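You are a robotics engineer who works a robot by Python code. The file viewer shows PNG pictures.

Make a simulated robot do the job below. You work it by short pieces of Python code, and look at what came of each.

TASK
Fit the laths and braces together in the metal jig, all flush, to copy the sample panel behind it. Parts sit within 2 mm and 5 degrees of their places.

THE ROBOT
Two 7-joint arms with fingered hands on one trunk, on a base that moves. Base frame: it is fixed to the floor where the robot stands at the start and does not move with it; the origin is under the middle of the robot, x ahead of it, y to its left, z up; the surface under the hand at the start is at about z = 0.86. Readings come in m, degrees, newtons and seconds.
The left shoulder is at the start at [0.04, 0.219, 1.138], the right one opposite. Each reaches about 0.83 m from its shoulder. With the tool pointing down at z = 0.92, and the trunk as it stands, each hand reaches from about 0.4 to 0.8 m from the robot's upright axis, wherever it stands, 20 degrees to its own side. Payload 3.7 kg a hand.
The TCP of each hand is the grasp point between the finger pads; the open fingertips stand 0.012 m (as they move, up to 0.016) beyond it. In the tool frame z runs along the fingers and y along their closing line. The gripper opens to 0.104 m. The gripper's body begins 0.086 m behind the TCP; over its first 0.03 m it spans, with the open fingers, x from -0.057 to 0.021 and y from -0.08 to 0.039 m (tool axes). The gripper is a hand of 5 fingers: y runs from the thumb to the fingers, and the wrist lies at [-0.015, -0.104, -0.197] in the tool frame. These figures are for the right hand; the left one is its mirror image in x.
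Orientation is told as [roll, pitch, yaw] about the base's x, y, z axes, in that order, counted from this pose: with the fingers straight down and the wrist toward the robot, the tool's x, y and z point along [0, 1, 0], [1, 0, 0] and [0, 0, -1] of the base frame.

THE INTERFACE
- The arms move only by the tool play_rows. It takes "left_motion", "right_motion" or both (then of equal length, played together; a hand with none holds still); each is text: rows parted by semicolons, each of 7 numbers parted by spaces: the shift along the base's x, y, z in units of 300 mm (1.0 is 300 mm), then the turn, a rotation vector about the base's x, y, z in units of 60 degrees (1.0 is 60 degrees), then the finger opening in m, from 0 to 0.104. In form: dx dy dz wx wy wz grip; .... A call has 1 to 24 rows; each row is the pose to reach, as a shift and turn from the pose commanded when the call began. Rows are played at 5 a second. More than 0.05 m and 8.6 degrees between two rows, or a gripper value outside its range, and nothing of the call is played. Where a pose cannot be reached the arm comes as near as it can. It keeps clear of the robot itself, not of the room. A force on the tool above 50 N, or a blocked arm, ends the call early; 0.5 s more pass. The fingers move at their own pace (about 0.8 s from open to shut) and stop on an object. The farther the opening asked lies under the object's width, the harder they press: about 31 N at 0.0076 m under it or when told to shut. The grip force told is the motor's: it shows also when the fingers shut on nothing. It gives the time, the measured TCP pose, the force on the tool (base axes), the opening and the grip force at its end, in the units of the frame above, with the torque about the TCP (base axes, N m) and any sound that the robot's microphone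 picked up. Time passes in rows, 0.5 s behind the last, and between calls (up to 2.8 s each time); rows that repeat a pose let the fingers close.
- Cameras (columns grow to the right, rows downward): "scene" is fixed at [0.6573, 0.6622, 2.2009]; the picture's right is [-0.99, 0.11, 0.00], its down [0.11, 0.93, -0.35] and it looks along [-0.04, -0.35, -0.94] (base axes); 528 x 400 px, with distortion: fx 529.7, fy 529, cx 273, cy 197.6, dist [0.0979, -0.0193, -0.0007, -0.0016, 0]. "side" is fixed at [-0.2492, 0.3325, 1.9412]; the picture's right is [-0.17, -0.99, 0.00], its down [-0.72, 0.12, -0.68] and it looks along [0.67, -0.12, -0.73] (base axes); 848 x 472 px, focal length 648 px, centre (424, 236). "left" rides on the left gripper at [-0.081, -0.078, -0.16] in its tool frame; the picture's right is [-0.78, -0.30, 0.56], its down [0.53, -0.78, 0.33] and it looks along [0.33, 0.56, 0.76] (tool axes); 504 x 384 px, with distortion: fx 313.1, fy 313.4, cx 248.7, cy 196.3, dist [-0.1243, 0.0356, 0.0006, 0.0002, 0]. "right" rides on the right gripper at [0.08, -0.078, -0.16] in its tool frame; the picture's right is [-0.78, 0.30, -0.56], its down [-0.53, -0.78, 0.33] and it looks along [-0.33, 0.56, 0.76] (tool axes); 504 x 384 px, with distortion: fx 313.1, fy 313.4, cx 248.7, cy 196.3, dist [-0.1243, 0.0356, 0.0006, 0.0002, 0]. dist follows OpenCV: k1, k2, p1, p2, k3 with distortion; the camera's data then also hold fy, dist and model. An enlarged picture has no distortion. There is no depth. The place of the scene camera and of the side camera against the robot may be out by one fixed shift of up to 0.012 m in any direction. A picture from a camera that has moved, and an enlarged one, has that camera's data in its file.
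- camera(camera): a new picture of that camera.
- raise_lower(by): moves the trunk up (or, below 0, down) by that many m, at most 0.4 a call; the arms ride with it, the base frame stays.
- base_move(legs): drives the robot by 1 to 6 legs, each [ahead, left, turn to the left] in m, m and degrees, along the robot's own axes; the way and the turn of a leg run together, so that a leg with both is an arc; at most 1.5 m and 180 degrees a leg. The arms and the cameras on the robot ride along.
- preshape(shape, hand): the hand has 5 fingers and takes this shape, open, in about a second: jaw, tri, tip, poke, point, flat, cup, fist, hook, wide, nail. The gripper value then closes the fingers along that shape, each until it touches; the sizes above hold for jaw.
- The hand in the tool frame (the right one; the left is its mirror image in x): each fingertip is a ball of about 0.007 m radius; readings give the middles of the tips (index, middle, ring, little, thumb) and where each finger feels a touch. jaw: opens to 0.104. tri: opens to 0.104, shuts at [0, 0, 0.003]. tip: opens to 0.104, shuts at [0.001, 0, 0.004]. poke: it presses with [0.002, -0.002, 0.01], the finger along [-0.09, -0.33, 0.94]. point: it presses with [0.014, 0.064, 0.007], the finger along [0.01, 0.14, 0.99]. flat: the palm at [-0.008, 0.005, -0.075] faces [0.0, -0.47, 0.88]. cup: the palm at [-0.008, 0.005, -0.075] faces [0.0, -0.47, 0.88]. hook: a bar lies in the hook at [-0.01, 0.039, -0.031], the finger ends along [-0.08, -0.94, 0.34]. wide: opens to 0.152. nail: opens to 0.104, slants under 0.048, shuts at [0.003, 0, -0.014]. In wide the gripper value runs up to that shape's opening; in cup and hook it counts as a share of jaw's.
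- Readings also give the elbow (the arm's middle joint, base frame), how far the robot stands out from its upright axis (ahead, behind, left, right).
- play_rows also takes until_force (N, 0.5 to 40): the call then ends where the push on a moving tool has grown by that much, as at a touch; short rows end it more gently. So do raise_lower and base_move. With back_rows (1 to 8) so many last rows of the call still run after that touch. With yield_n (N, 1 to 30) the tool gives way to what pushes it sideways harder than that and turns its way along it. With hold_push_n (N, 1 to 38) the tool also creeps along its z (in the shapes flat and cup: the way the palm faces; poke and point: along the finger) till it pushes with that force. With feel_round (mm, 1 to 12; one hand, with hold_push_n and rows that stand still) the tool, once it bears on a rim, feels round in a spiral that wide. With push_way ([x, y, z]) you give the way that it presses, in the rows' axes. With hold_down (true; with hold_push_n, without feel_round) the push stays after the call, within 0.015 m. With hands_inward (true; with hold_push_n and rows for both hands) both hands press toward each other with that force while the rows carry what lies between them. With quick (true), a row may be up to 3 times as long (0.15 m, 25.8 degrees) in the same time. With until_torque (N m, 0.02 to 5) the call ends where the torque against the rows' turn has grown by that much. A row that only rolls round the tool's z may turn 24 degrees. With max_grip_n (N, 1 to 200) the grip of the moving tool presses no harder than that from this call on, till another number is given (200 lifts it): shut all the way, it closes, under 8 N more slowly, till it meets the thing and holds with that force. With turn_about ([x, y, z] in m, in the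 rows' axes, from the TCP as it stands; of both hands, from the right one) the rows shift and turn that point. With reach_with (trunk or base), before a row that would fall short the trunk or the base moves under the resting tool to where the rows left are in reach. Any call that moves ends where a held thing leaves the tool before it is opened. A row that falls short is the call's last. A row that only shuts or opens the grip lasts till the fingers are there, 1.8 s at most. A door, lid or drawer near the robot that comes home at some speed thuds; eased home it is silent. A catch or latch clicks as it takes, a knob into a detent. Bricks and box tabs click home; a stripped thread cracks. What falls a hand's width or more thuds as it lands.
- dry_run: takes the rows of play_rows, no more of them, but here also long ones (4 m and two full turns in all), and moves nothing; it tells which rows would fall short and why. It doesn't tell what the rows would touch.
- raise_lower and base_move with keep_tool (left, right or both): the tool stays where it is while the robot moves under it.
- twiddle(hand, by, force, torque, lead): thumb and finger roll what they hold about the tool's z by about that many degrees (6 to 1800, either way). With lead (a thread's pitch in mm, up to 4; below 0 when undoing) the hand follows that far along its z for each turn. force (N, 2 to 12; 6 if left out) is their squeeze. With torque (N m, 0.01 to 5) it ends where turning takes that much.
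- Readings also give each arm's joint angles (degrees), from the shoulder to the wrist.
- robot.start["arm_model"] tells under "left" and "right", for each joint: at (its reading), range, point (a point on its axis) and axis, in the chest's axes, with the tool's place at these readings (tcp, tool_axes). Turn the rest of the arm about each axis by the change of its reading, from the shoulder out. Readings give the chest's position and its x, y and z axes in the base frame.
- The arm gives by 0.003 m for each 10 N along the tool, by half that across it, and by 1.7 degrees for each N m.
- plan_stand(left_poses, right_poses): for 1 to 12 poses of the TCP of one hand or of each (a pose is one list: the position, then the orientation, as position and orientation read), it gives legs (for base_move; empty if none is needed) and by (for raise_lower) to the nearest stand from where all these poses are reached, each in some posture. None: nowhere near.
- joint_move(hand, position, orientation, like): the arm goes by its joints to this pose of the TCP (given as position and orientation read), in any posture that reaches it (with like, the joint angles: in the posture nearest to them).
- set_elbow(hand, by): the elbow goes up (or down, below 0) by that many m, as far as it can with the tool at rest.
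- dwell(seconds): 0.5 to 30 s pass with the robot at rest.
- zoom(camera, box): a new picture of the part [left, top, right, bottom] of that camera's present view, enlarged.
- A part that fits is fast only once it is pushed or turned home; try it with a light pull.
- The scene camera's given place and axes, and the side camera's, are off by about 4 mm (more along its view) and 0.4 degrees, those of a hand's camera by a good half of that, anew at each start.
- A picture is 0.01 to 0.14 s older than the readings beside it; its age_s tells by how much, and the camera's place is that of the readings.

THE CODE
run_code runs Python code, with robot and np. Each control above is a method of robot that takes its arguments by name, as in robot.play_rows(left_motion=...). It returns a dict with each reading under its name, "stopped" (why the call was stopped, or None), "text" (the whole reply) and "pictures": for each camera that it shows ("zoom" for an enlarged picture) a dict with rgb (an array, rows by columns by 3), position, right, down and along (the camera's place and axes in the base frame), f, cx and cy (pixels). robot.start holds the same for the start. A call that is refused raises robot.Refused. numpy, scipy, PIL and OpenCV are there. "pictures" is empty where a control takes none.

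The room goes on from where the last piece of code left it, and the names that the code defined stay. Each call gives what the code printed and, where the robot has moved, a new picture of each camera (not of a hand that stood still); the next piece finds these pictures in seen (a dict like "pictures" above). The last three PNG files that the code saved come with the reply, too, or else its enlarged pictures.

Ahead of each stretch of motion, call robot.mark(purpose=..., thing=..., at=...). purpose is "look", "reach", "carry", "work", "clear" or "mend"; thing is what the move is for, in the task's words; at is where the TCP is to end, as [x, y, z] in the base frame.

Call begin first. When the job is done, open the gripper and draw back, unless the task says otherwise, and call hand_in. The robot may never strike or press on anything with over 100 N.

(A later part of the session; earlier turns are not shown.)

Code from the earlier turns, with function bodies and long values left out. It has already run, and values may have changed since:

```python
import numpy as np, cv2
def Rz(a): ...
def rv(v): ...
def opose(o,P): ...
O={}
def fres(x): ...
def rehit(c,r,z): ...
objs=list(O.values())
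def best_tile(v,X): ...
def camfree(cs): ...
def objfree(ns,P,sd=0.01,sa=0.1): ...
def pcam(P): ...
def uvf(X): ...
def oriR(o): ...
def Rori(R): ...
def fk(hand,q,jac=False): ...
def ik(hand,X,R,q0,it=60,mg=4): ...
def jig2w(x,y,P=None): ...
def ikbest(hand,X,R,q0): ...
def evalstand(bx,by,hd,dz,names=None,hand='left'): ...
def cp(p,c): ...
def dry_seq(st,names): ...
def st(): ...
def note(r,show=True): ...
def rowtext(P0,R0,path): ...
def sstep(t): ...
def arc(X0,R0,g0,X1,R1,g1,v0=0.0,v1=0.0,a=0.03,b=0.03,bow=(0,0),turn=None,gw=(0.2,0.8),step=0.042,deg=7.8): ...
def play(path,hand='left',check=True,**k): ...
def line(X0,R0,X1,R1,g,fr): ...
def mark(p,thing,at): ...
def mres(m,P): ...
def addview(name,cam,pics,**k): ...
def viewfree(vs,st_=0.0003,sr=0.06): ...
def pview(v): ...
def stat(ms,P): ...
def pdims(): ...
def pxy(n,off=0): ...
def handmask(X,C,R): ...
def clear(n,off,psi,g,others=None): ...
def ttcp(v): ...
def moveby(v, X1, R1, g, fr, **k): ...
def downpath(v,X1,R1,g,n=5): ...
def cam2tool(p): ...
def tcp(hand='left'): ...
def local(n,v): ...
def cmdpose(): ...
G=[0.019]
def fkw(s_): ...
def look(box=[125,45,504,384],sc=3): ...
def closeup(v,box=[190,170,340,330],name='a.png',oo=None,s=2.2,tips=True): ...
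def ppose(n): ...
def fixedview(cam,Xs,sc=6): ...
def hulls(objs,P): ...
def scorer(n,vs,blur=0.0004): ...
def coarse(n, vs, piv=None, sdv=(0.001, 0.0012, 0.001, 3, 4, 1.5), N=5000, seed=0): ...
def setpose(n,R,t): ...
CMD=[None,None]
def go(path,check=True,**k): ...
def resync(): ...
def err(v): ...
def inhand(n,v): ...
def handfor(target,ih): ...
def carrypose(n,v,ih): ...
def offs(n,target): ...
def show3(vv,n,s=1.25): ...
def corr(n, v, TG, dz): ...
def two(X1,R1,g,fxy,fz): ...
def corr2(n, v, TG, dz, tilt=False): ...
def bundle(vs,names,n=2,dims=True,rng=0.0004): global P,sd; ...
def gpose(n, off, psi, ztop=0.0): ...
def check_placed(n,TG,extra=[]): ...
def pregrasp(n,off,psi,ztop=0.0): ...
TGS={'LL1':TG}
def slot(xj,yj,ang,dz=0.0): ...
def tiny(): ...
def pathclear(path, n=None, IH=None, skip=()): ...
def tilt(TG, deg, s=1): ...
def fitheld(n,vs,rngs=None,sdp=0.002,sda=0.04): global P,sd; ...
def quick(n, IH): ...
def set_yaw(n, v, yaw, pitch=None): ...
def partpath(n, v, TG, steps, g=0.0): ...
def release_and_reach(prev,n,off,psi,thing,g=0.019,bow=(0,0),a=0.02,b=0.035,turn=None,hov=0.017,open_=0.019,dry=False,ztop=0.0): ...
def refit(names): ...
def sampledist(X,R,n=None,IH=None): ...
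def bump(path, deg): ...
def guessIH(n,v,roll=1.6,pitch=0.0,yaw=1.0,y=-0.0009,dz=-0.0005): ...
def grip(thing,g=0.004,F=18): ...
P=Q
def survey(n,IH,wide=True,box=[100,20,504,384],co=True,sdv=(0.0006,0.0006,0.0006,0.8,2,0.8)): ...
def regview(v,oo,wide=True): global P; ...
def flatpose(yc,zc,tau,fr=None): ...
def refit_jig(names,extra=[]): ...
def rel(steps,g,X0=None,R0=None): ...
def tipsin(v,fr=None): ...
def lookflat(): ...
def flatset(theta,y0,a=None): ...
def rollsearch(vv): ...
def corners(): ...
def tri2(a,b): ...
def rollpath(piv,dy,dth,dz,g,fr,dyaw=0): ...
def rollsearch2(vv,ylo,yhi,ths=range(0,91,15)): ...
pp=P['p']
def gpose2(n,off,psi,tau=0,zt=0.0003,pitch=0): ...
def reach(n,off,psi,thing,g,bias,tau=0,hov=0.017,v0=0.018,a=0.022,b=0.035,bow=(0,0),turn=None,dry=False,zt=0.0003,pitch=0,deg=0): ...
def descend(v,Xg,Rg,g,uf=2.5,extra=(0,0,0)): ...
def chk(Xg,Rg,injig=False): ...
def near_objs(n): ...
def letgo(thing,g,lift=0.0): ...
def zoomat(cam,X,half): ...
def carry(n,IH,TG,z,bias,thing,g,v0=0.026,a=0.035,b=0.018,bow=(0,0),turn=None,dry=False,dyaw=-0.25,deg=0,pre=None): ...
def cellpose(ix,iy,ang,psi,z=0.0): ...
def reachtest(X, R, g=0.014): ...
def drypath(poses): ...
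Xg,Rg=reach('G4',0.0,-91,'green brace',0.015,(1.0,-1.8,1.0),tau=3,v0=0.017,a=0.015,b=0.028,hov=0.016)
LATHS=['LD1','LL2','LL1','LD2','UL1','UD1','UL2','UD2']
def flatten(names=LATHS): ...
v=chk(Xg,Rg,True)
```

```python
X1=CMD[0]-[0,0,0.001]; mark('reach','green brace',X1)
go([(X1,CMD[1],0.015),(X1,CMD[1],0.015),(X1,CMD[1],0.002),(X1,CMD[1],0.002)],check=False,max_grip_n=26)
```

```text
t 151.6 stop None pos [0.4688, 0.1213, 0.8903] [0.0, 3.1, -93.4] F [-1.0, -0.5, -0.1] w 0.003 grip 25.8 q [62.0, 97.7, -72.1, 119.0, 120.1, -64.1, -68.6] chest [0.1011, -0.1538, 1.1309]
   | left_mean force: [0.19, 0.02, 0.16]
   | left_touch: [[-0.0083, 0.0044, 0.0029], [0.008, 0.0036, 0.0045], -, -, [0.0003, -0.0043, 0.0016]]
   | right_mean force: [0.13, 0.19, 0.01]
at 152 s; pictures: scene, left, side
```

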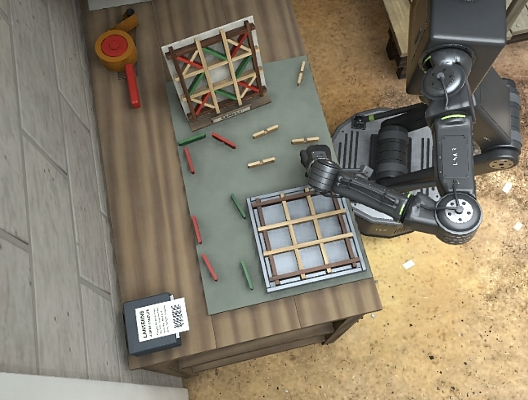

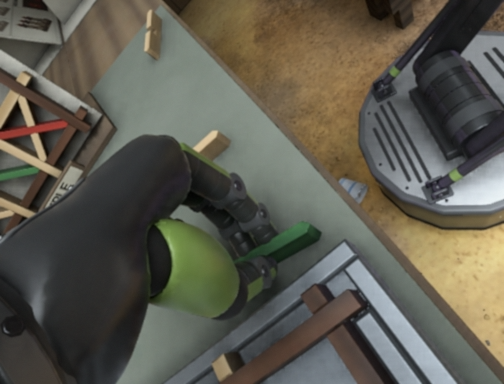

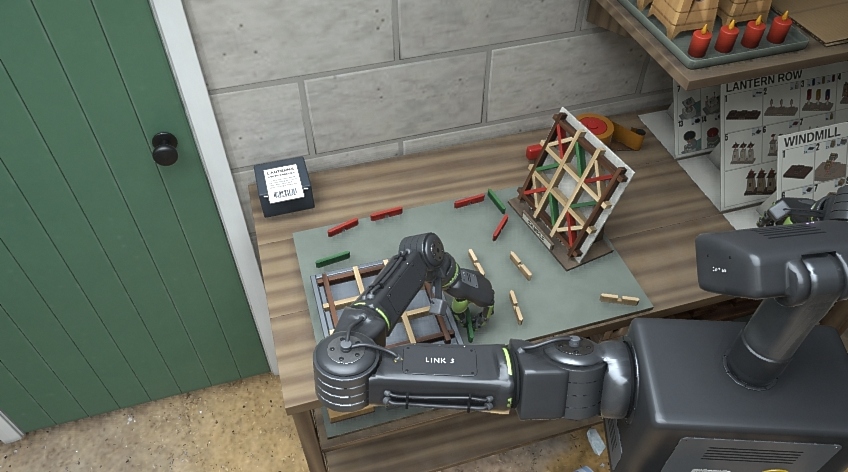

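```python
def near_objs(n): return [o for o in objs if o['name']!=n]
IH=guessIH('G4',v,roll=1.5,yaw=-2.5)
v,vs,vd=survey('G4',IH,sdv=(0.0006,0.0008,0.0008,3,4,1.5)); IH=inhand('G4',v); print(np.round(IH[0],3),IH[1]*1000); tiny()
print(np.array(st()['left_fingertips'])*1000)
closeup(v,[200,180,350,320],'a.png',[O['G4']],2)
```

```text
reg (343, 0.062) left207 [ 0.67 -1.31 -0.06] [-0.042 -0.046 -0.045]
true-cmd mm [ 1.35 -2.57 -0.13] deg [-0.26 -0.29  0.24]
fit G4 [('left', 92, 0.074), ('scene', 86, 0.231), ('side', 159, 0.119)] sd [0.11 0.08 0.2 ] [0.14 0.26 0.34]
pred [470.17 120.69 -13.09  -1.04   4.62  -0.04] fit [470.02 121.98 -10.81  -5.1    6.34   0.61] in hand (array([-0.3 , -1.68, -2.09]), array([1.56, 0.42, 3.24]))
[[ 1.     0.028  0.006]
 [ 0.027 -0.998  0.057]
 [ 0.007 -0.056 -0.998]] [-0.3973 -2.6687 15.3115]
[[ -9.4   7.7   3.8]
 [  8.    7.6   3.9]
 [ 25.4  -7.  -62.8]
 [ 36.   -7.7 -66.7]
 [ -0.2  -9.    1.9]]
at 152 s; pictures: t.png, a.png
```

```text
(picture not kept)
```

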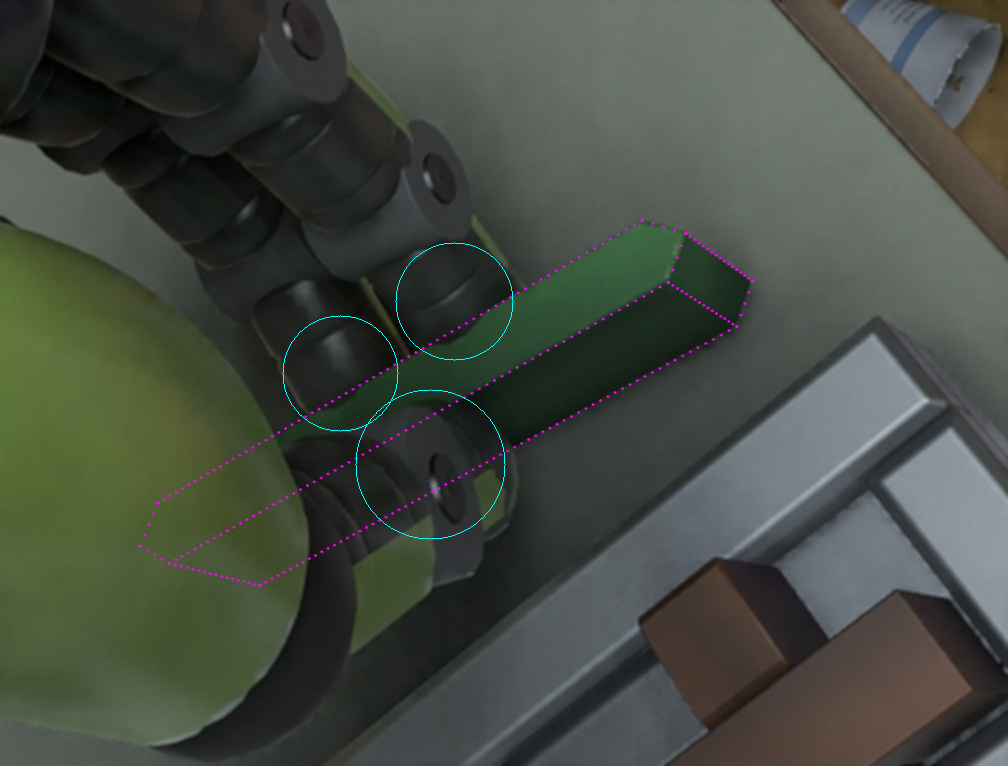

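```python
ROWS={'x':['LD1','LL2','LL1','LD2'],'y':['UD2','UL2','UL1','UD1']}
def face(n,side,axis):
    R,t=opose(O[n],P); d=R[:2,0]; nrm=np.array([-d[1],d[0]]); ref=Rz(P['jig.a'])[:2,axis]
    if nrm@ref<0: nrm=-nrm
    return nrm,nrm@t[:2]+side*P['w']/2
def corner(ix,iy,sx,sy):
    a=face(ROWS['x'][ix+1+(sx>0)],-sx,0); b=face(ROWS['y'][iy+1+(sy>0)],-sy,1)
    return np.linalg.solve(np.array([a[0],b[0]]),[a[1],b[1]])
def cell(ix,iy,ang):
    sx=1 if np.cos(np.radians(ang))>0 else -1; sy=1 if np.sin(np.radians(ang))>0 else -1
    c1,c2=corner(ix,iy,-sx,-sy),corner(ix,iy,sx,sy); d=c2-c1
    print('diagonal',round(np.linalg.norm(d)*1000,2),'play +-',round((np.linalg.norm(d)-P['bL'])*500,2),'centre off nominal',np.round(((c1+c2)/2-jig2w(ix*pp,iy*pp))*1000,2))
    return Rz(np.arctan2(d[1],d[0])),np.array([*(c1+c2)/2,P['z0']+P['jt']-0.0002])
def bpose(TG,al,ac,z,pitch=0,yaw=0): return TG[0]@Rz(np.radians(yaw))@rv([0,np.radians(pitch),0]),TG[1]+TG[0]@np.array([al,ac,z])/1000
def bpath(n,v,TG,steps,g):
    IH=inhand(n,v); X,R=ttcp(v); dX=CMD[0]-X; dR=CMD[1]@R.T; out=[]
    for s in steps:
        Xh,Rh=handfor(bpose(TG,*s),IH); out.append((Xh+dX,dR@Rh,g))
    return out,IH
TG=cell(0,-1,-45); TGS['G4']=TG; GB=0.002
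def bcarry(n,IH,TG,bias,thing,g,**k):
    T2=bpose(TG,-1.5,0,0,5); carry(n,IH,T2,0.023,bias,thing,g,**k)
_go=go
def go(path,check=True,**k):
    k.setdefault('max_grip_n',40); return _go(path,check,**k)
bcarry('G4',IH,TG,(1.5,-2.0,0.5),'green brace',GB,v0=0.03,a=0.03,b=0.016,pre=(0,-1.5,3))
```

```text
diagonal 79.86 play +- 1.06 centre off nominal [ 0.38 -0.25]
10 rows
clear :99 :99 :99 jig:26 LD1:22 UD2:22 UD2:17 UD2:13 LL1:8 LL1:2
t 154.1 stop None pos [0.5396, 0.2181, 0.9247] [-4.2, -3.5, -126.9] F [0.1, -0.2, -0.3] w 0.0019 grip 30.7 q [69.3, 77.4, -67.3, 76.1, 121.7, -110.7, -107.2] chest [0.1009, -0.1543, 1.1316]
   | left_touch: [[-0.0098, 0.0043, 0.0037], [0.0079, 0.002, 0.0042], -, -, [-0.0011, -0.0036, 0.0024]]
at 154 s; pictures: scene, left, side
```

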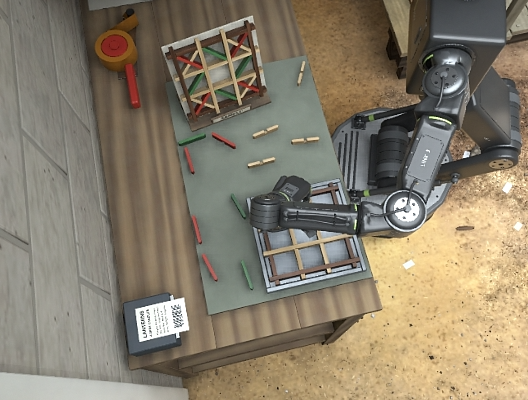

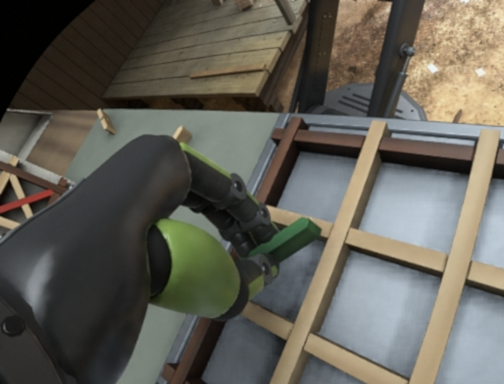

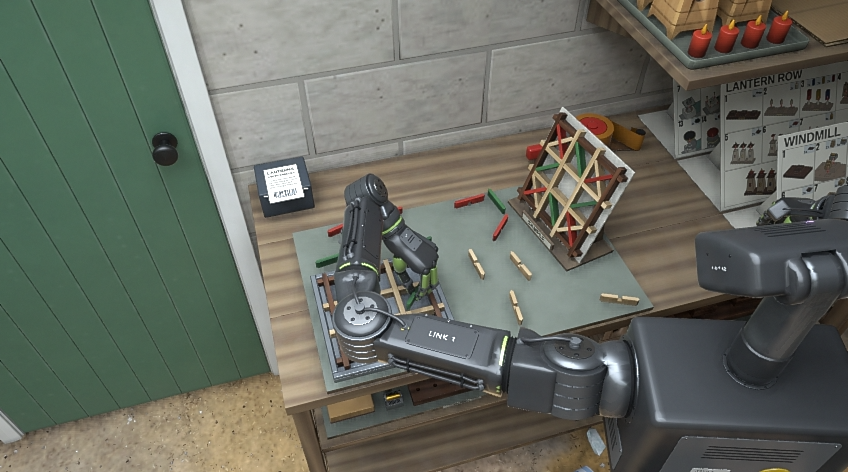

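```python
def bsurvey(n,IH,TG,sdv=(0.0005,0.0006,0.0006,2,2,1.5),pic=True):
    v,vs,vd=survey(n,IH,sdv=sdv); IH=inhand(n,v); e,w=offs(n,TG); tiny()
    if pic: closeup(v,[170,170,370,340],'a.png',[O[k] for k in [n]+LATHS+[m for m in TGS if m!=n and m not in LATHS]],2)
    return v,vs,vd,IH,e,w
v,vs,vd,IH,e,w=bsurvey('G4',IH,TG)
```

```text
reg (798, 0.064) left210 [ 1.19 -2.18 -0.23] [ 0.105  0.037 -0.07 ]
true-cmd mm [ 1.63 -3.24  0.88] deg [-0.63  0.06  0.21]
fit G4 [('left', 94, 0.053), ('scene', 86, 0.487), ('side', 134, 0.08)] sd [0.09 0.08 0.11] [0.1  0.27 0.25]
pred [538.65 216.32  23.16 -38.64  -0.53   4.65] fit [538.41 216.94  22.54 -34.53   3.01   4.07] in hand (array([-0.95, -1.1 , -1.37]), array([-2.62, -0.42,  6.47]))
G4 ends (along,across,up) mm [-0.9 -3.5 25.5] [-1.3   2.11 19.98] roll,pitch,yaw [2.87 4.18 4.04]
at 154 s; pictures: t.png, a.png
```

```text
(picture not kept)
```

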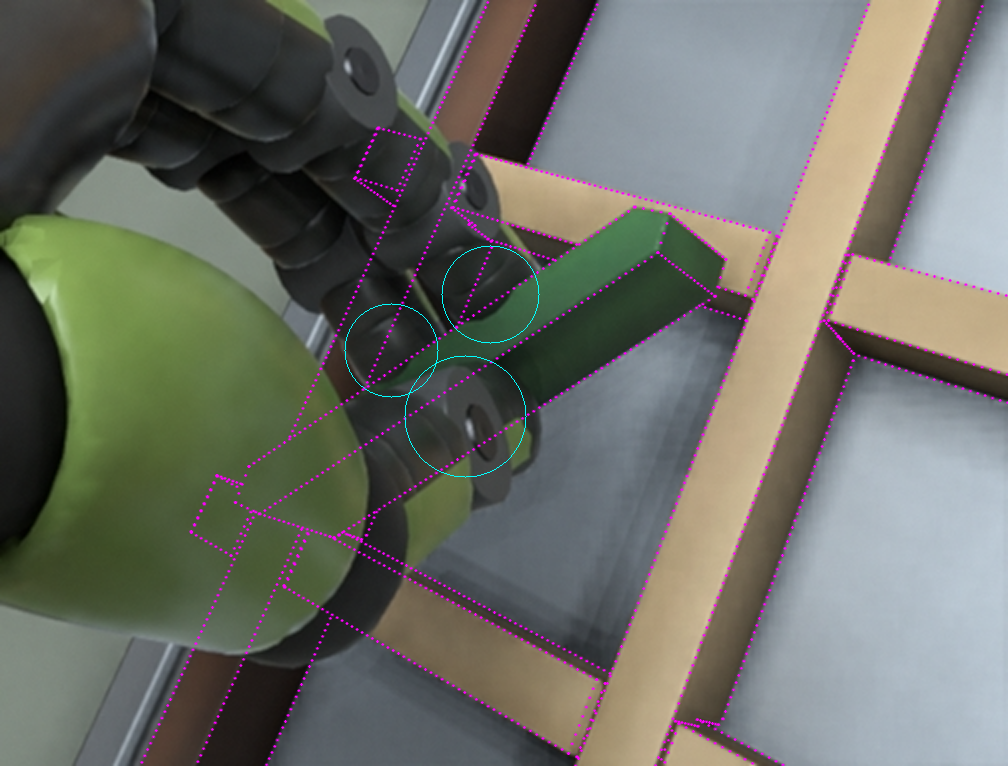

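```python
path,IH=bpath('G4',v,TG,[(-1.5,0,22.3,5),(-1.5,0,20.5,5),(-1.3,0,17.5,5),(0,0,16.6,5),(1.6,0,16.6,5),(1.6,0,16.6,5)],GB)
print(robot.dry_run(left_motion=rowtext(*CMD,path))['text'][:300])
r=go(path,until_force=3.5)
if r['stopped']: resync()
```

```text
every row is in reach
left fingertips at the last pose, as now bent (base frame): [[0.527, 0.217, 0.915], [0.542, 0.206, 0.914], [0.572, 0.206, 0.979], [0.582, 0.199, 0.983], [0.545, 0.223, 0.915]]
t 155.4 stop None pos [0.5404, 0.2171, 0.9178] [-5.0, -6.3, -130.5] F [0.1, 0.7, -0.1] w 0.0015 grip 31.3 q [68.9, 74.1, -67.6, 71.7, 121.3, -114.6, -111.1] chest [0.101, -0.1542, 1.1316]
   | left_touch: [[-0.0107, 0.0036, 0.0028], [0.008, 0.0027, 0.0037], -, -, [-0.0009, -0.0041, 0.0024]]
at 155 s; pictures: scene, left, side
```

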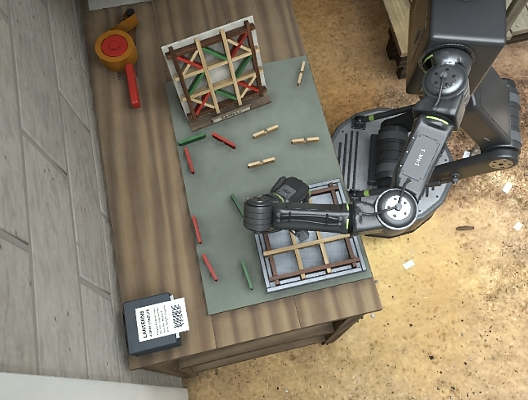

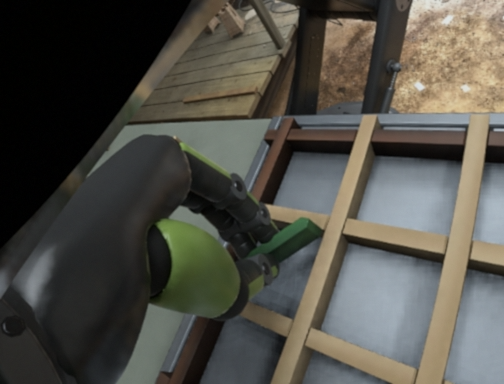

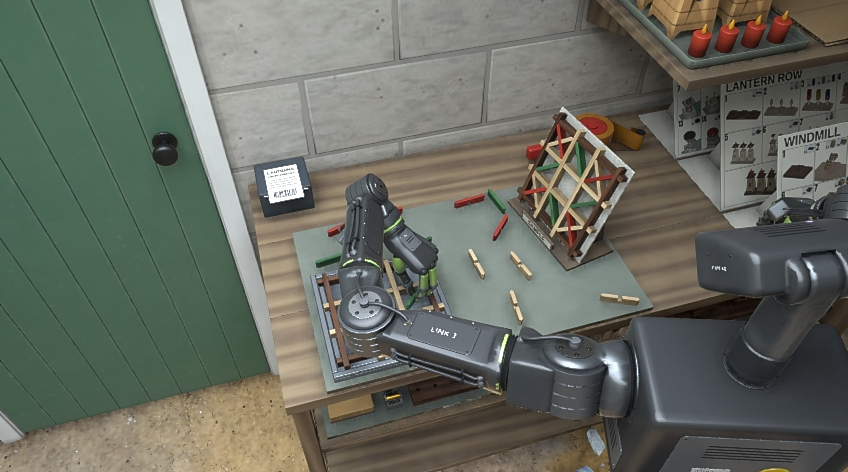

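```python
v,vs,vd,IH,e,w=bsurvey('G4',IH,TG)
```

```text
reg (666, 0.076) left213 [-0.09 -3.54 -0.6 ] [ 0.022  0.027 -0.006]
true-cmd mm [ 0.02 -3.16 -0.12] deg [-0.41  0.07  0.24]
fit G4 [('left', 93, 0.04), ('scene', 81, 0.361), ('side', 122, 0.105)] sd [0.08 0.08 0.12] [0.12 0.28 0.27]
pred [539.34 215.93  15.41 -38.54   0.16   5.15] fit [539.57 216.04  15.33 -37.9    0.3    5.21] in hand (array([-0.82, -1.31, -1.33]), array([-3.26, -0.43,  6.55]))
G4 ends (along,across,up) mm [ 0.52 -1.14 19.06] [ 0.2 -0.2 12. ] roll,pitch,yaw [0.27 5.21 0.68]
at 155 s; pictures: t.png, a.png
```

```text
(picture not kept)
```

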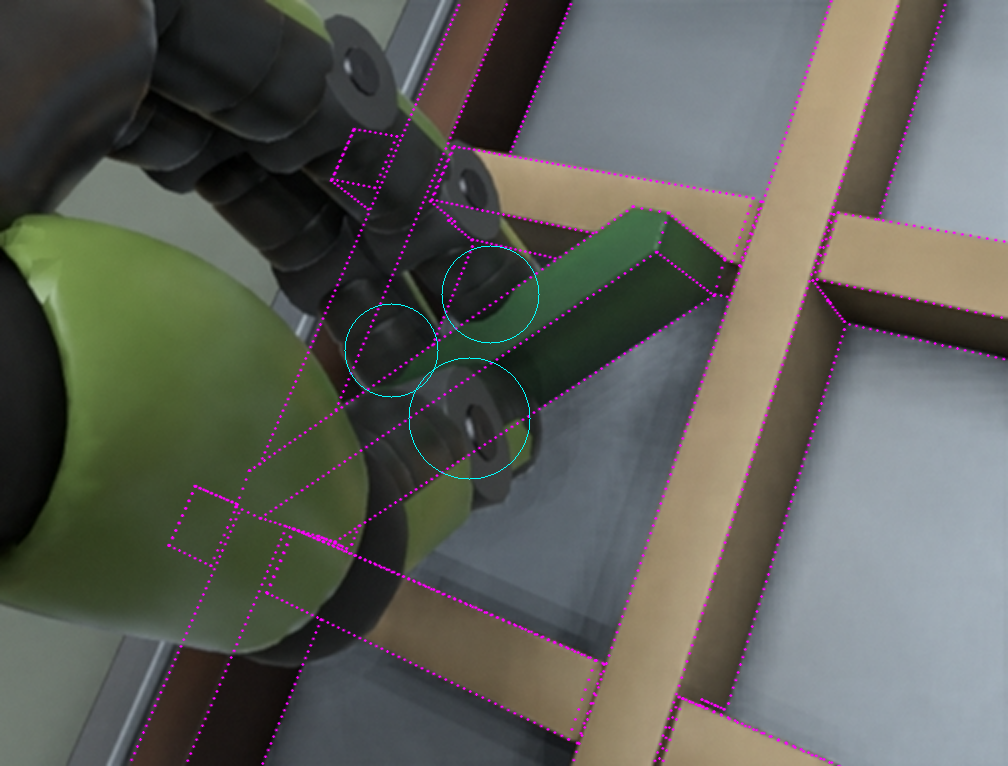

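```python
path,IH=bpath('G4',v,TG,[(0.6,0,15,4.6,0.2),(0.6,0,12.5,3.2,0.2),(0.4,0,9,1.5,0.2),(0.1,0,5,0,0.2),(0,0,1.5,0,0.2),(0,0,-1,0,0.2),(0,0,-1,0,0.2)],GB)
mark('work','green brace',path[-1][0])
r=go(path,until_force=5)
if r['stopped']: resync()
```

```text
t 157.1 stop None pos [0.5406, 0.2184, 0.9019] [0.0, -6.2, -131.3] F [-0.6, 1.2, 0.5] w 0.0015 grip 30.6 q [65.7, 76.7, -67.2, 73.5, 122.8, -109.7, -116.6] chest [0.1008, -0.1543, 1.1316]
   | left_touch: [[-0.0097, 0.0043, 0.0031], [0.0081, 0.0025, 0.0038], -, -, [-0.001, -0.004, 0.0024]]
at 157 s; pictures: scene, left, side
```

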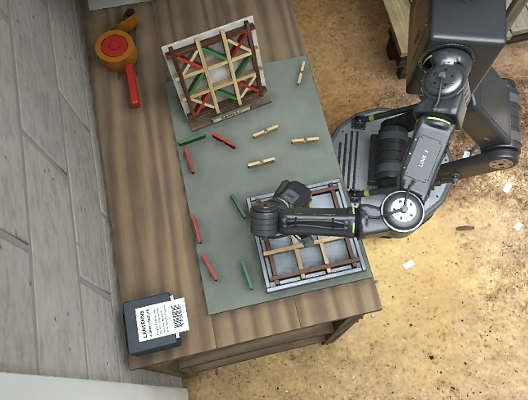

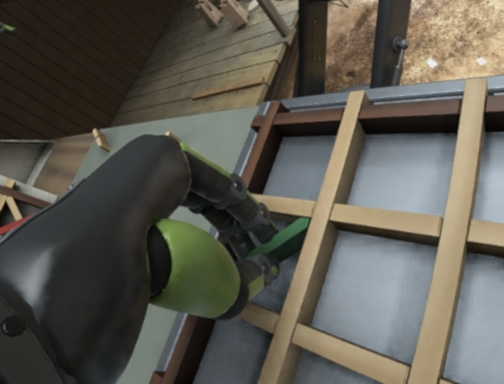

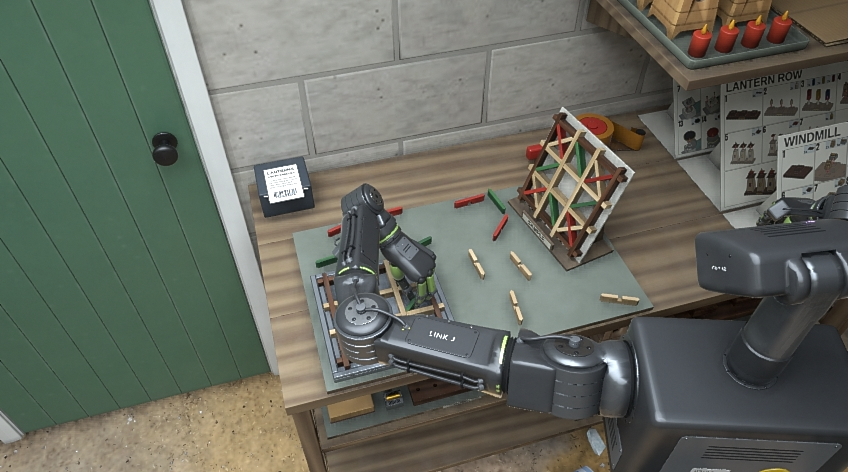

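```python
v,vs,vd,IH,e,w=bsurvey('G4',IH,TG)
```

```text
reg (668, 0.093) left216 [-0.69 -1.78  1.3 ] [ 0.005  0.047 -0.034]
true-cmd mm [ 0.43 -3.76  1.3 ] deg [-0.22 -0.12  0.39]
fit G4 [('left', 61, 0.096), ('scene', 38, 0.335), ('side', 67, 0.11)] sd [0.2  0.16 0.17] [0.2  0.42 0.43]
pred [540.17 216.25   0.23 -38.22   0.27  -0.03] fit [538.75 217.2   -0.03 -39.15   0.86   0.29] in hand (array([-2.41, -0.93, -1.03]), array([-2.38, -0.01,  7.13]))
G4 ends (along,across,up) mm [-1.    0.11  0.37] [-1.01 -0.66 -0.03] roll,pitch,yaw [ 0.87  0.29 -0.57]
at 157 s; pictures: t.png, a.png
```

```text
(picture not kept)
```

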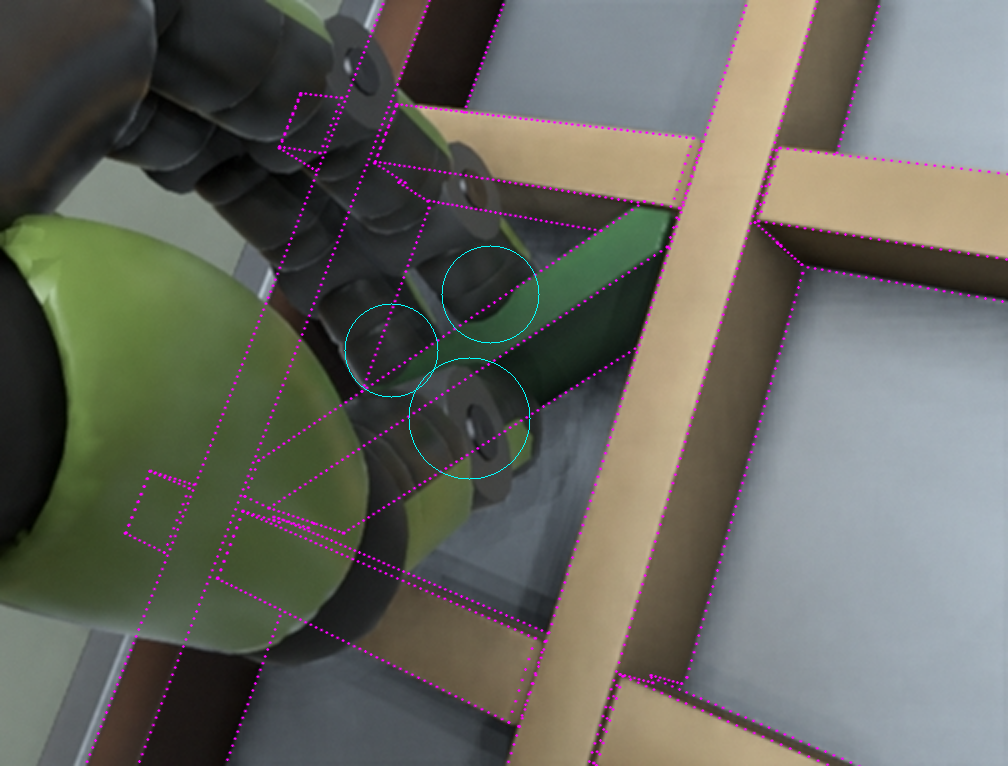

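```python
def placed(n,TG):
    setpose(n,TG[0],TG[1])
placed('G4',TG)
letgo('green brace',0.013)
YAWG=-2.0
Xg,Rg=reach('W2',0.0,-91,'light brace',0.017,(0.5,-1.3,1.0),tau=-3,v0=0.018,a=0.018,b=0.03,hov=0.016,zt=-0.0003)
```

```text
t 158.4 stop None pos [0.5407, 0.2182, 0.9015] [0.0, -6.2, -131.4] F [-0.1, 0.5, 1.4] w 0.0135 grip 0.0 q [65.7, 76.6, -67.2, 73.5, 122.8, -109.7, -116.6] chest [0.1009, -0.1544, 1.1316]
   | left_mean force: [-0.27, 0.34, 0.31]
   | right_mean force: [0.1, -0.08, -0.01]
9 rows
clear jig:-1 G4:3 G4:11 UD2:14 :99 :99 W2:20 W2:14 :99
t 161.4 stop None pos [0.4944, 0.018, 0.9076] [0.5, -3.4, -92.0] F [0.2, -0.8, 0.1] w 0.0168 grip 0.1 q [60.3, 83.8, -65.1, 121.0, 115.1, -58.9, -51.6] chest [0.1005, -0.1548, 1.1316]
at 161 s; pictures: scene, left, side
```

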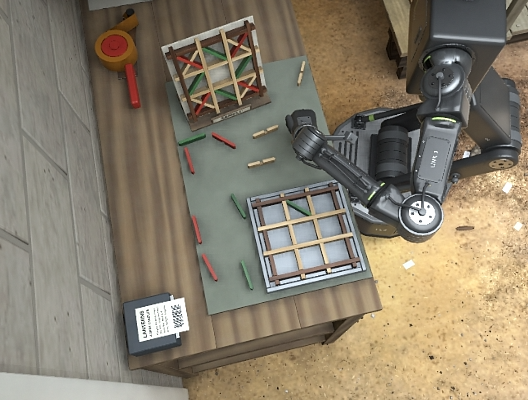

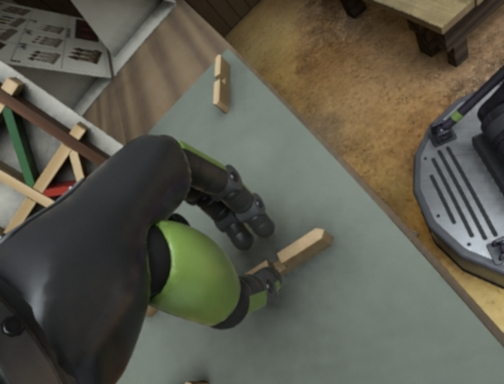

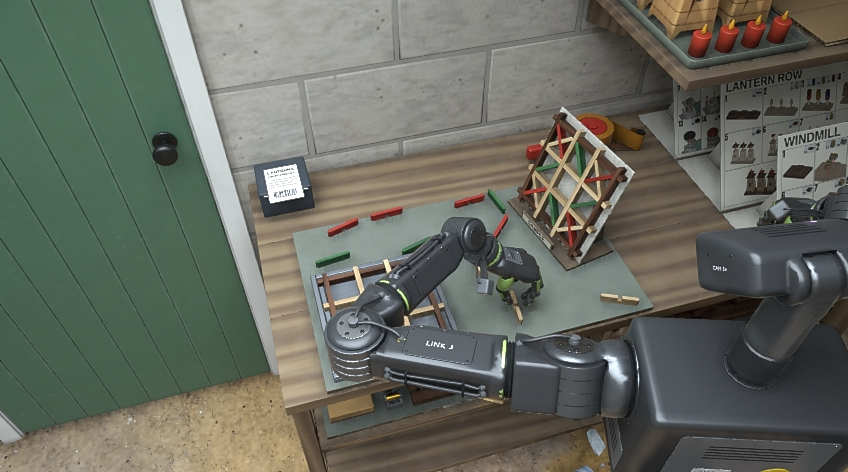

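```python
r_=refit_jig(LATHS+['G4']); flatten()
v=chk(Xg,Rg,True)
closeup(v,[180,160,400,350],'a.png',[O[k] for k in['W2']],2)
```

```text
fit LD1 [('scene', 412, 0.114), ('side', 75, 0.28)] sd [0.08 0.06 0.13] [0.02 0.27 0.08]
LD1 ends (along,across,up) mm [-0.37 -0.4   0.49] [-0.37  0.51  0.1 ] roll,pitch,yaw [-0.23  0.09  0.22]
fit LL2 [('scene', 384, 0.056), ('side', 210, 0.104)] sd [0.08 0.05 0.09] [0.02 0.26 0.06]
LL2 ends (along,across,up) mm [-0.56 -0.4  -0.08] [-0.56  0.22  0.48] roll,pitch,yaw [-0.06 -0.14  0.15]
fit LL1 [('scene', 363, 0.041), ('side', 181, 0.043)] sd [0.14 0.04 0.11] [0.02 0.44 0.08]
LL1 ends (along,across,up) mm [-0.58 -0.68 -0.13] [-0.58 -0.04 -0.47] roll,pitch,yaw [-0.18  0.08  0.16]
fit LD2 [('scene', 363, 0.06), ('side', 366, 0.045)] sd [0.11 0.04 0.05] [0.02 0.36 0.05]
LD2 ends (along,across,up) mm [-0.53 -0.37 -0.04] [-0.53  0.23 -0.07] roll,pitch,yaw [-0.15  0.01  0.15]
fit UL1 [('scene', 181, 0.032), ('side', 77, 0.092)] sd [0.09 0.08 0.28] [0.05 0.2  0.18]
UL1 ends (along,across,up) mm [ 0.05 -0.08  0.47] [ 0.05 -0.21  0.16] roll,pitch,yaw [ 0.06  0.08 -0.03]
fit UD1 [('scene', 101, 0.032), ('side', 100, 0.169)] sd [0.09 0.13 0.28] [0.04 0.42 0.17]
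UD1 ends (along,across,up) mm [-0.72 -0.74  0.37] [-0.72 -0.76  0.49] roll,pitch,yaw [-0.34 -0.03 -0.  ]
fit UL2 [('scene', 208, 0.051), ('side', 74, 0.101)] sd [0.1  0.1  0.31] [0.06 0.19 0.19]
UL2 ends (along,across,up) mm [0.01 0.04 0.48] [ 0.01 -0.09  0.57] roll,pitch,yaw [-0.01 -0.02 -0.03]
fit UD2 [('scene', 117, 0.058), ('side', 52, 0.063)] sd [0.1  0.14 0.31] [0.08 0.46 0.22]
UD2 ends (along,across,up) mm [ 0.33 -0.49  0.43] [ 0.33 -0.53  0.46] roll,pitch,yaw [ 0.08 -0.01 -0.01]
fit G4 [('scene', 132, 0.036), ('side', 27, 0.327)] sd [0.16 0.15 0.28] [0.17 0.25 0.45]
G4 ends (along,across,up) mm [-0.03 -0.57  0.55] [-0.03  0.07  0.15] roll,pitch,yaw [0.55 0.3  0.47]
reg (204, 0.075) left221 [ 0.89 -1.84 -0.83] [ 0.015 -0.012  0.01 ]
true-cmd mm [ 1.94 -2.46  2.65] deg [-0.48 -0.45  0.27]
hand - wanted, tool axes mm [  1.48   2.03 -17.57] deg [-0.46  0.47  0.05]
at 161 s; pictures: t.png, a.png
```

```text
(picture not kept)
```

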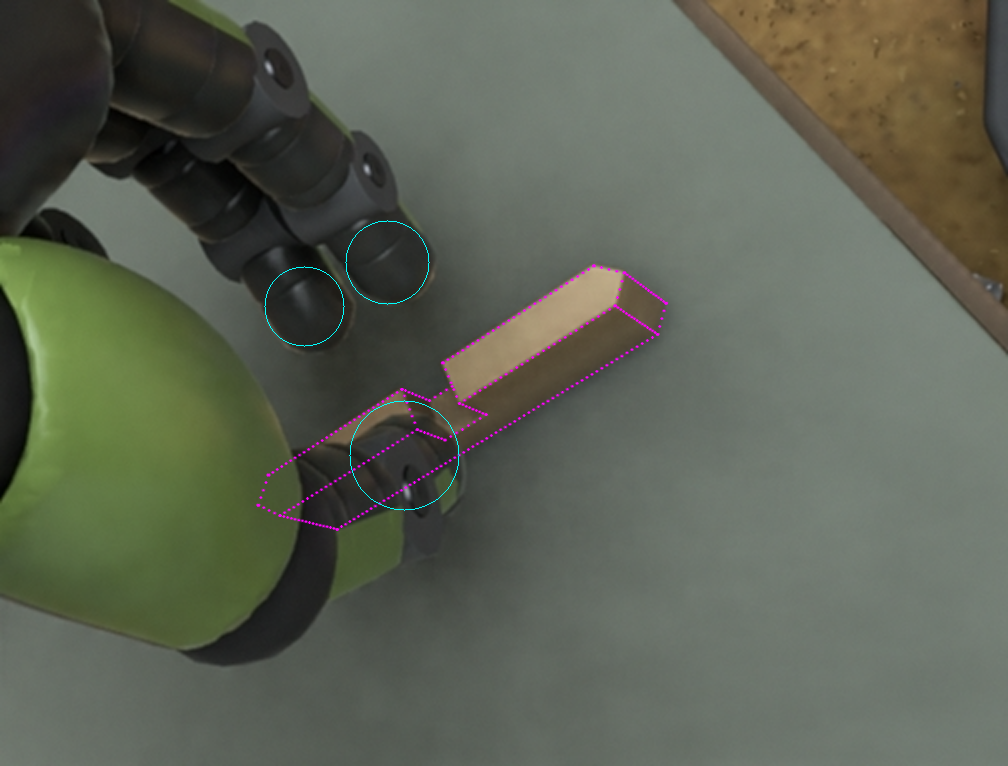

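```python
def flatb(n): P[n+'.z']=-0.0002; P[n+'.rx']=0; P[n+'.ry']=0
flatb('G4')
descend(v,Xg,Rg,0.017,uf=None);
```

```text
t 162.6 stop None pos [0.4931, 0.0186, 0.8889] [0.0, -2.9, -92.0] F [0.5, 0.3, -0.5] w 0.0168 grip 0.1 q [58.2, 83.3, -66.5, 120.5, 113.5, -57.1, -52.7] chest [0.1005, -0.1548, 1.1316]
at 163 s; pictures: scene, left, side
```

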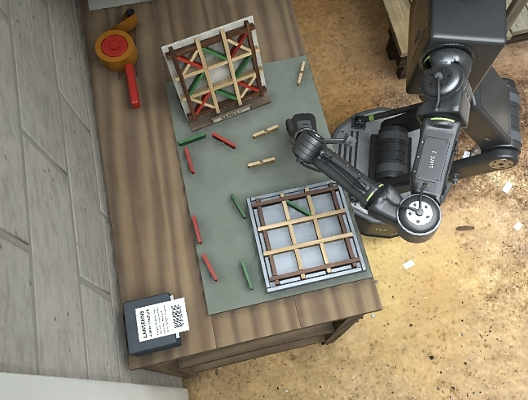

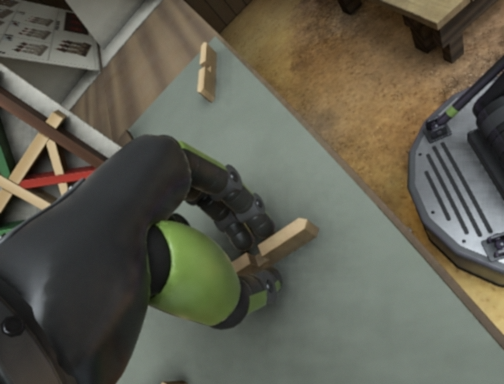

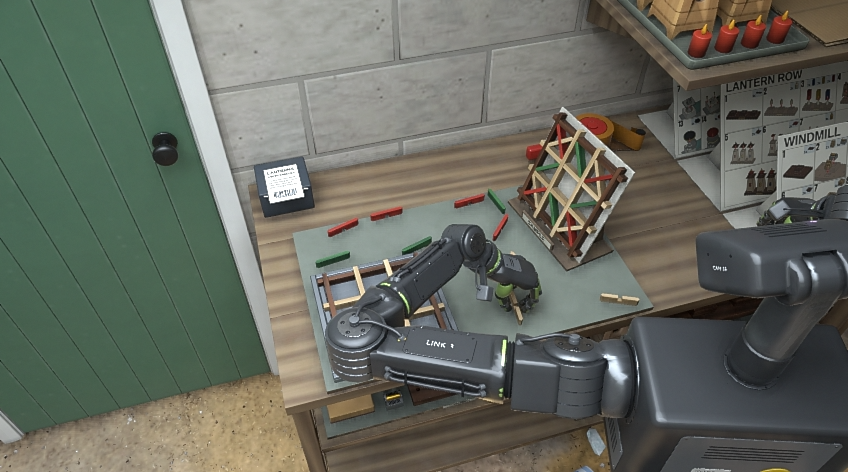

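```python
v=chk(Xg,Rg,True)
```

```text
reg (201, 0.08) left222 [ 0.49 -1.61  0.42] [-0.018 -0.009  0.021]
true-cmd mm [ 1.74 -2.3   0.87] deg [-0.42 -0.47  0.22]
hand - wanted, tool axes mm [-0.21 -0.24  1.77] deg [0.05 0.01 0.05]
at 163 s; pictures: t.png
```

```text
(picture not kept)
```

```python
GB=0.0035
def bgrip(thing,dz=0.0,g=None,dxy=(0,0)):
    g=GB if g is None else g; X1=CMD[0]+[dxy[0]/1000,dxy[1]/1000,dz/1000]; mark('reach',thing,X1)
    go(([(X1,CMD[1],G[0])]*2 if (dz or any(dxy)) else [])+[(X1,CMD[1],g)]*2,check=False); print(np.array(st()['left_fingertips'])[[0,1,4]]*1000)
bgrip('light brace',2.0)
```

```text
t 164.6 stop None pos [0.4934, 0.0199, 0.8903] [0.0, -2.8, -91.9] F [-0.6, 0.5, 0.1] w 0.0046 grip 5.4 q [58.4, 83.5, -66.3, 120.6, 113.7, -57.4, -52.6] chest [0.1005, -0.1548, 1.1316]
   | left_mean force: [0.02, 0.02, 0.01]
   | left_touch: [[-0.0073, 0.0017, 0.0036], [0.0075, 0.0015, 0.0016], -, -, [0.0, -0.0057, 0.0008]]
   | right_mean force: [0.03, 0.17, 0.12]
[[-8.7  7.   3. ]
 [ 9.1  6.2  2.1]
 [-0.4 -6.   1.5]]
at 165 s; pictures: scene, left, side
```

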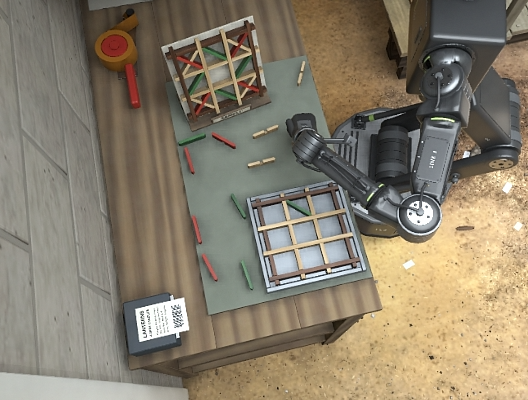

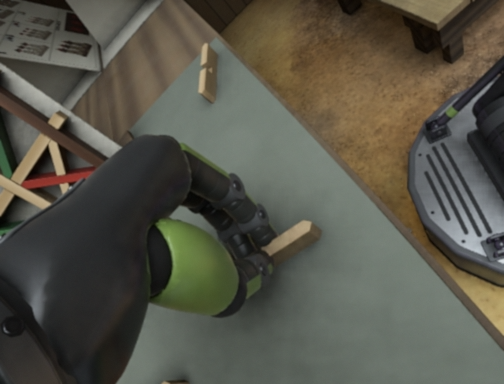

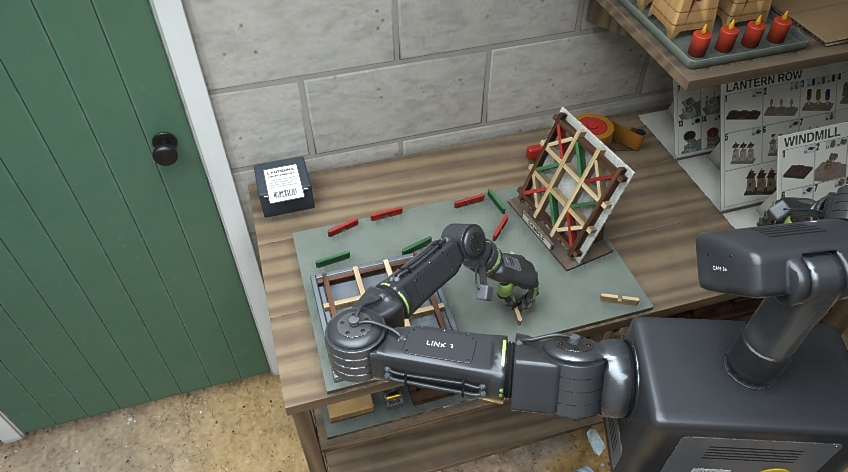

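```python
def bheld(n,v):
    IH=guessIH(n,v,roll=4,yaw=-1,y=-0.0015,dz=-0.001)
    v,vs,vd=survey(n,IH,sdv=(0.0008,0.001,0.001,3,4,1.5)); IH=inhand(n,v); print(np.round(IH[1]*1000,2)); tiny()
    closeup(v,[200,180,350,320],'a.png',[O[n]],1.6); return v,IH
v,IH=bheld('W2',v)
```

```text
reg (133, 0.087) left223 [ 1.47 -1.35 -0.84] [ 0.046 -0.022 -0.002]
true-cmd mm [ 1.51 -1.75  0.72] deg [-0.46 -0.45  0.25]
fit W2 [('left', 104, 0.067), ('scene', 94, 0.332), ('side', 166, 0.062)] sd [0.13 0.1  0.21] [0.16 0.28 0.38]
pred [494.83  18.6   -9.35  -1.01   1.02   0.06] fit [494.42  20.   -10.91   0.94  -1.44  -2.33] in hand (array([-0.99, -3.25, -1.59]), array([-2.85, -2.48,  1.67]))
[-0.26 -3.75 15.81]
at 165 s; pictures: t.png, a.png
```

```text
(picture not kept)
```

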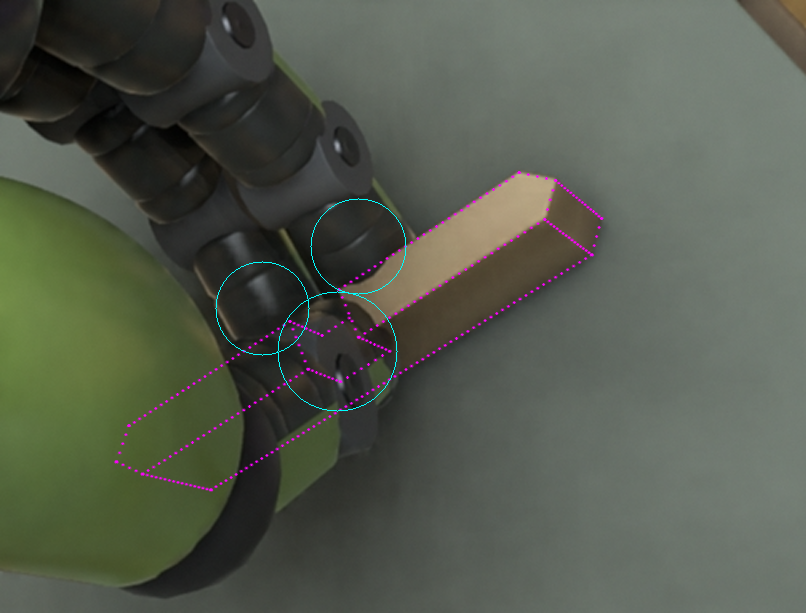

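```python
TG=cell(-1,-1,-45); TGS['W2']=TG
bcarry('W2',IH,TG,(1.0,-3.0,0.5),'light brace',GB,v0=0.018,a=0.04,b=0.018)
```

```text
diagonal 79.76 play +- 1.01 centre off nominal [ 0.26 -0.36]
9 rows
clear :99 :99 :99 :99 LD1:22 UD2:19 LL2:13 LL2:9 LL2:2
t 166.5 stop stopped in row 8 (left hand): the held thing left the tool; the commanded pose is now the measured one pos [0.4775, 0.1629, 0.9397] [-4.6, -2.0, -121.4] F [-0.1, -0.3, 0.4] w 0.0025 grip 0.2 q [60.2, 88.0, -59.3, 101.0, 127.8, -98.0, -91.0] chest [0.1003, -0.1541, 1.1321]
   | left_touch: [-, -, -, -, [-0.0001, -0.0094, 0.0024]]
   | stopped in row 8 (left hand): the held thing left the tool; the commanded pose is now the measured one
time_s: 166.5
left_position: [0.4775, 0.1629, 0.9397]
left_orientation: [-4.6, -2.0, -121.4]
left_wrist_force: [-0.1, -0.3, 0.4]
left_ft_torque: [0.03, 0.0, 0.01]
left_width: 0.0025
left_finger_force: 0.2
left_shape: tri
left_fingertips: [[-0.0083, 0.0093, 0.0041], [0.0094, 0.0087, 0.0045], [0.0255, -0.0069, -0.0557], [0.0365, -0.0082, -0.0619], [-0.0002, -0.0098, 0.0022]]
left_touch: [-, -, -, -, [-0.0001, -0.0094, 0.0024]]
left_joint angles: [60.2, 88.0, -59.3, 101.0, 127.8, -98.0, -91.0]
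left_elbow: [0.2888, 0.3542, 1.126]
right_position: [0.4193, -0.4286, 1.0643]
right_orientation: [-0.2,
at 167 s; pictures: scene, left, side
```

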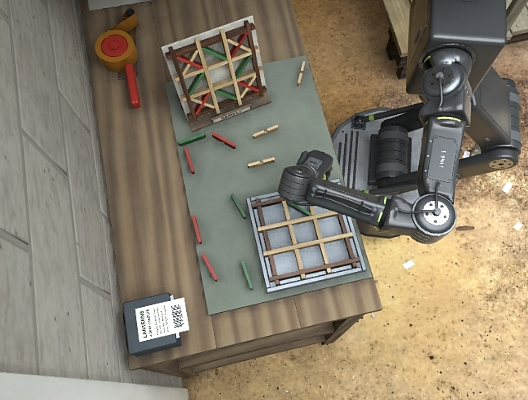

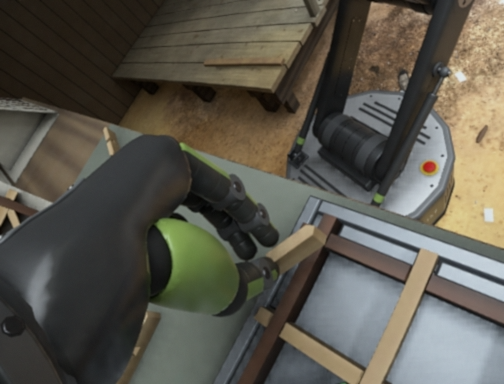

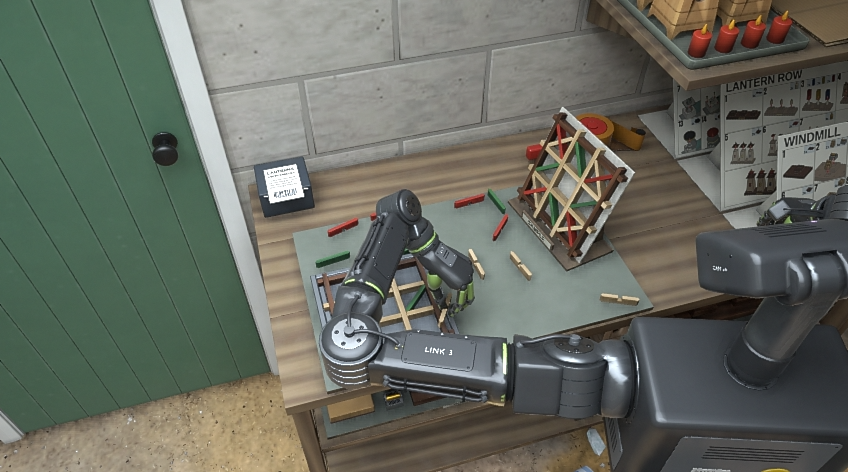

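```python
v,vs,vd,IH,e,w=bsurvey('W2',IH,TG,(0.0008,0.001,0.001,3,4,3))
```

```text
reg (476, 0.062) left226 [-0.05 -1.77 -0.11] [-0.015 -0.03  -0.053]
true-cmd mm [  5.95 -49.19  16.18] deg [-1.64 -2.19 10.05]
fit W2 [('left', 100, 0.054), ('scene', 51, 0.406), ('side', 207, 0.056)] sd [0.08 0.06 0.11] [0.07 0.22 0.22]
pred [477.76 163.45  38.39 -28.7   -0.15   2.27] fit [479.72 168.83  35.95 -26.2    5.23   3.57] in hand (array([-1.4 , -7.38,  0.84]), array([-5.55, -1.26,  6.79]))
W2 ends (along,across,up) mm [ 30.51 -36.34  38.56] [ 28.53 -19.6   33.73] roll,pitch,yaw [ 4.83  4.11 12.28]
at 167 s; pictures: t.png, a.png
```

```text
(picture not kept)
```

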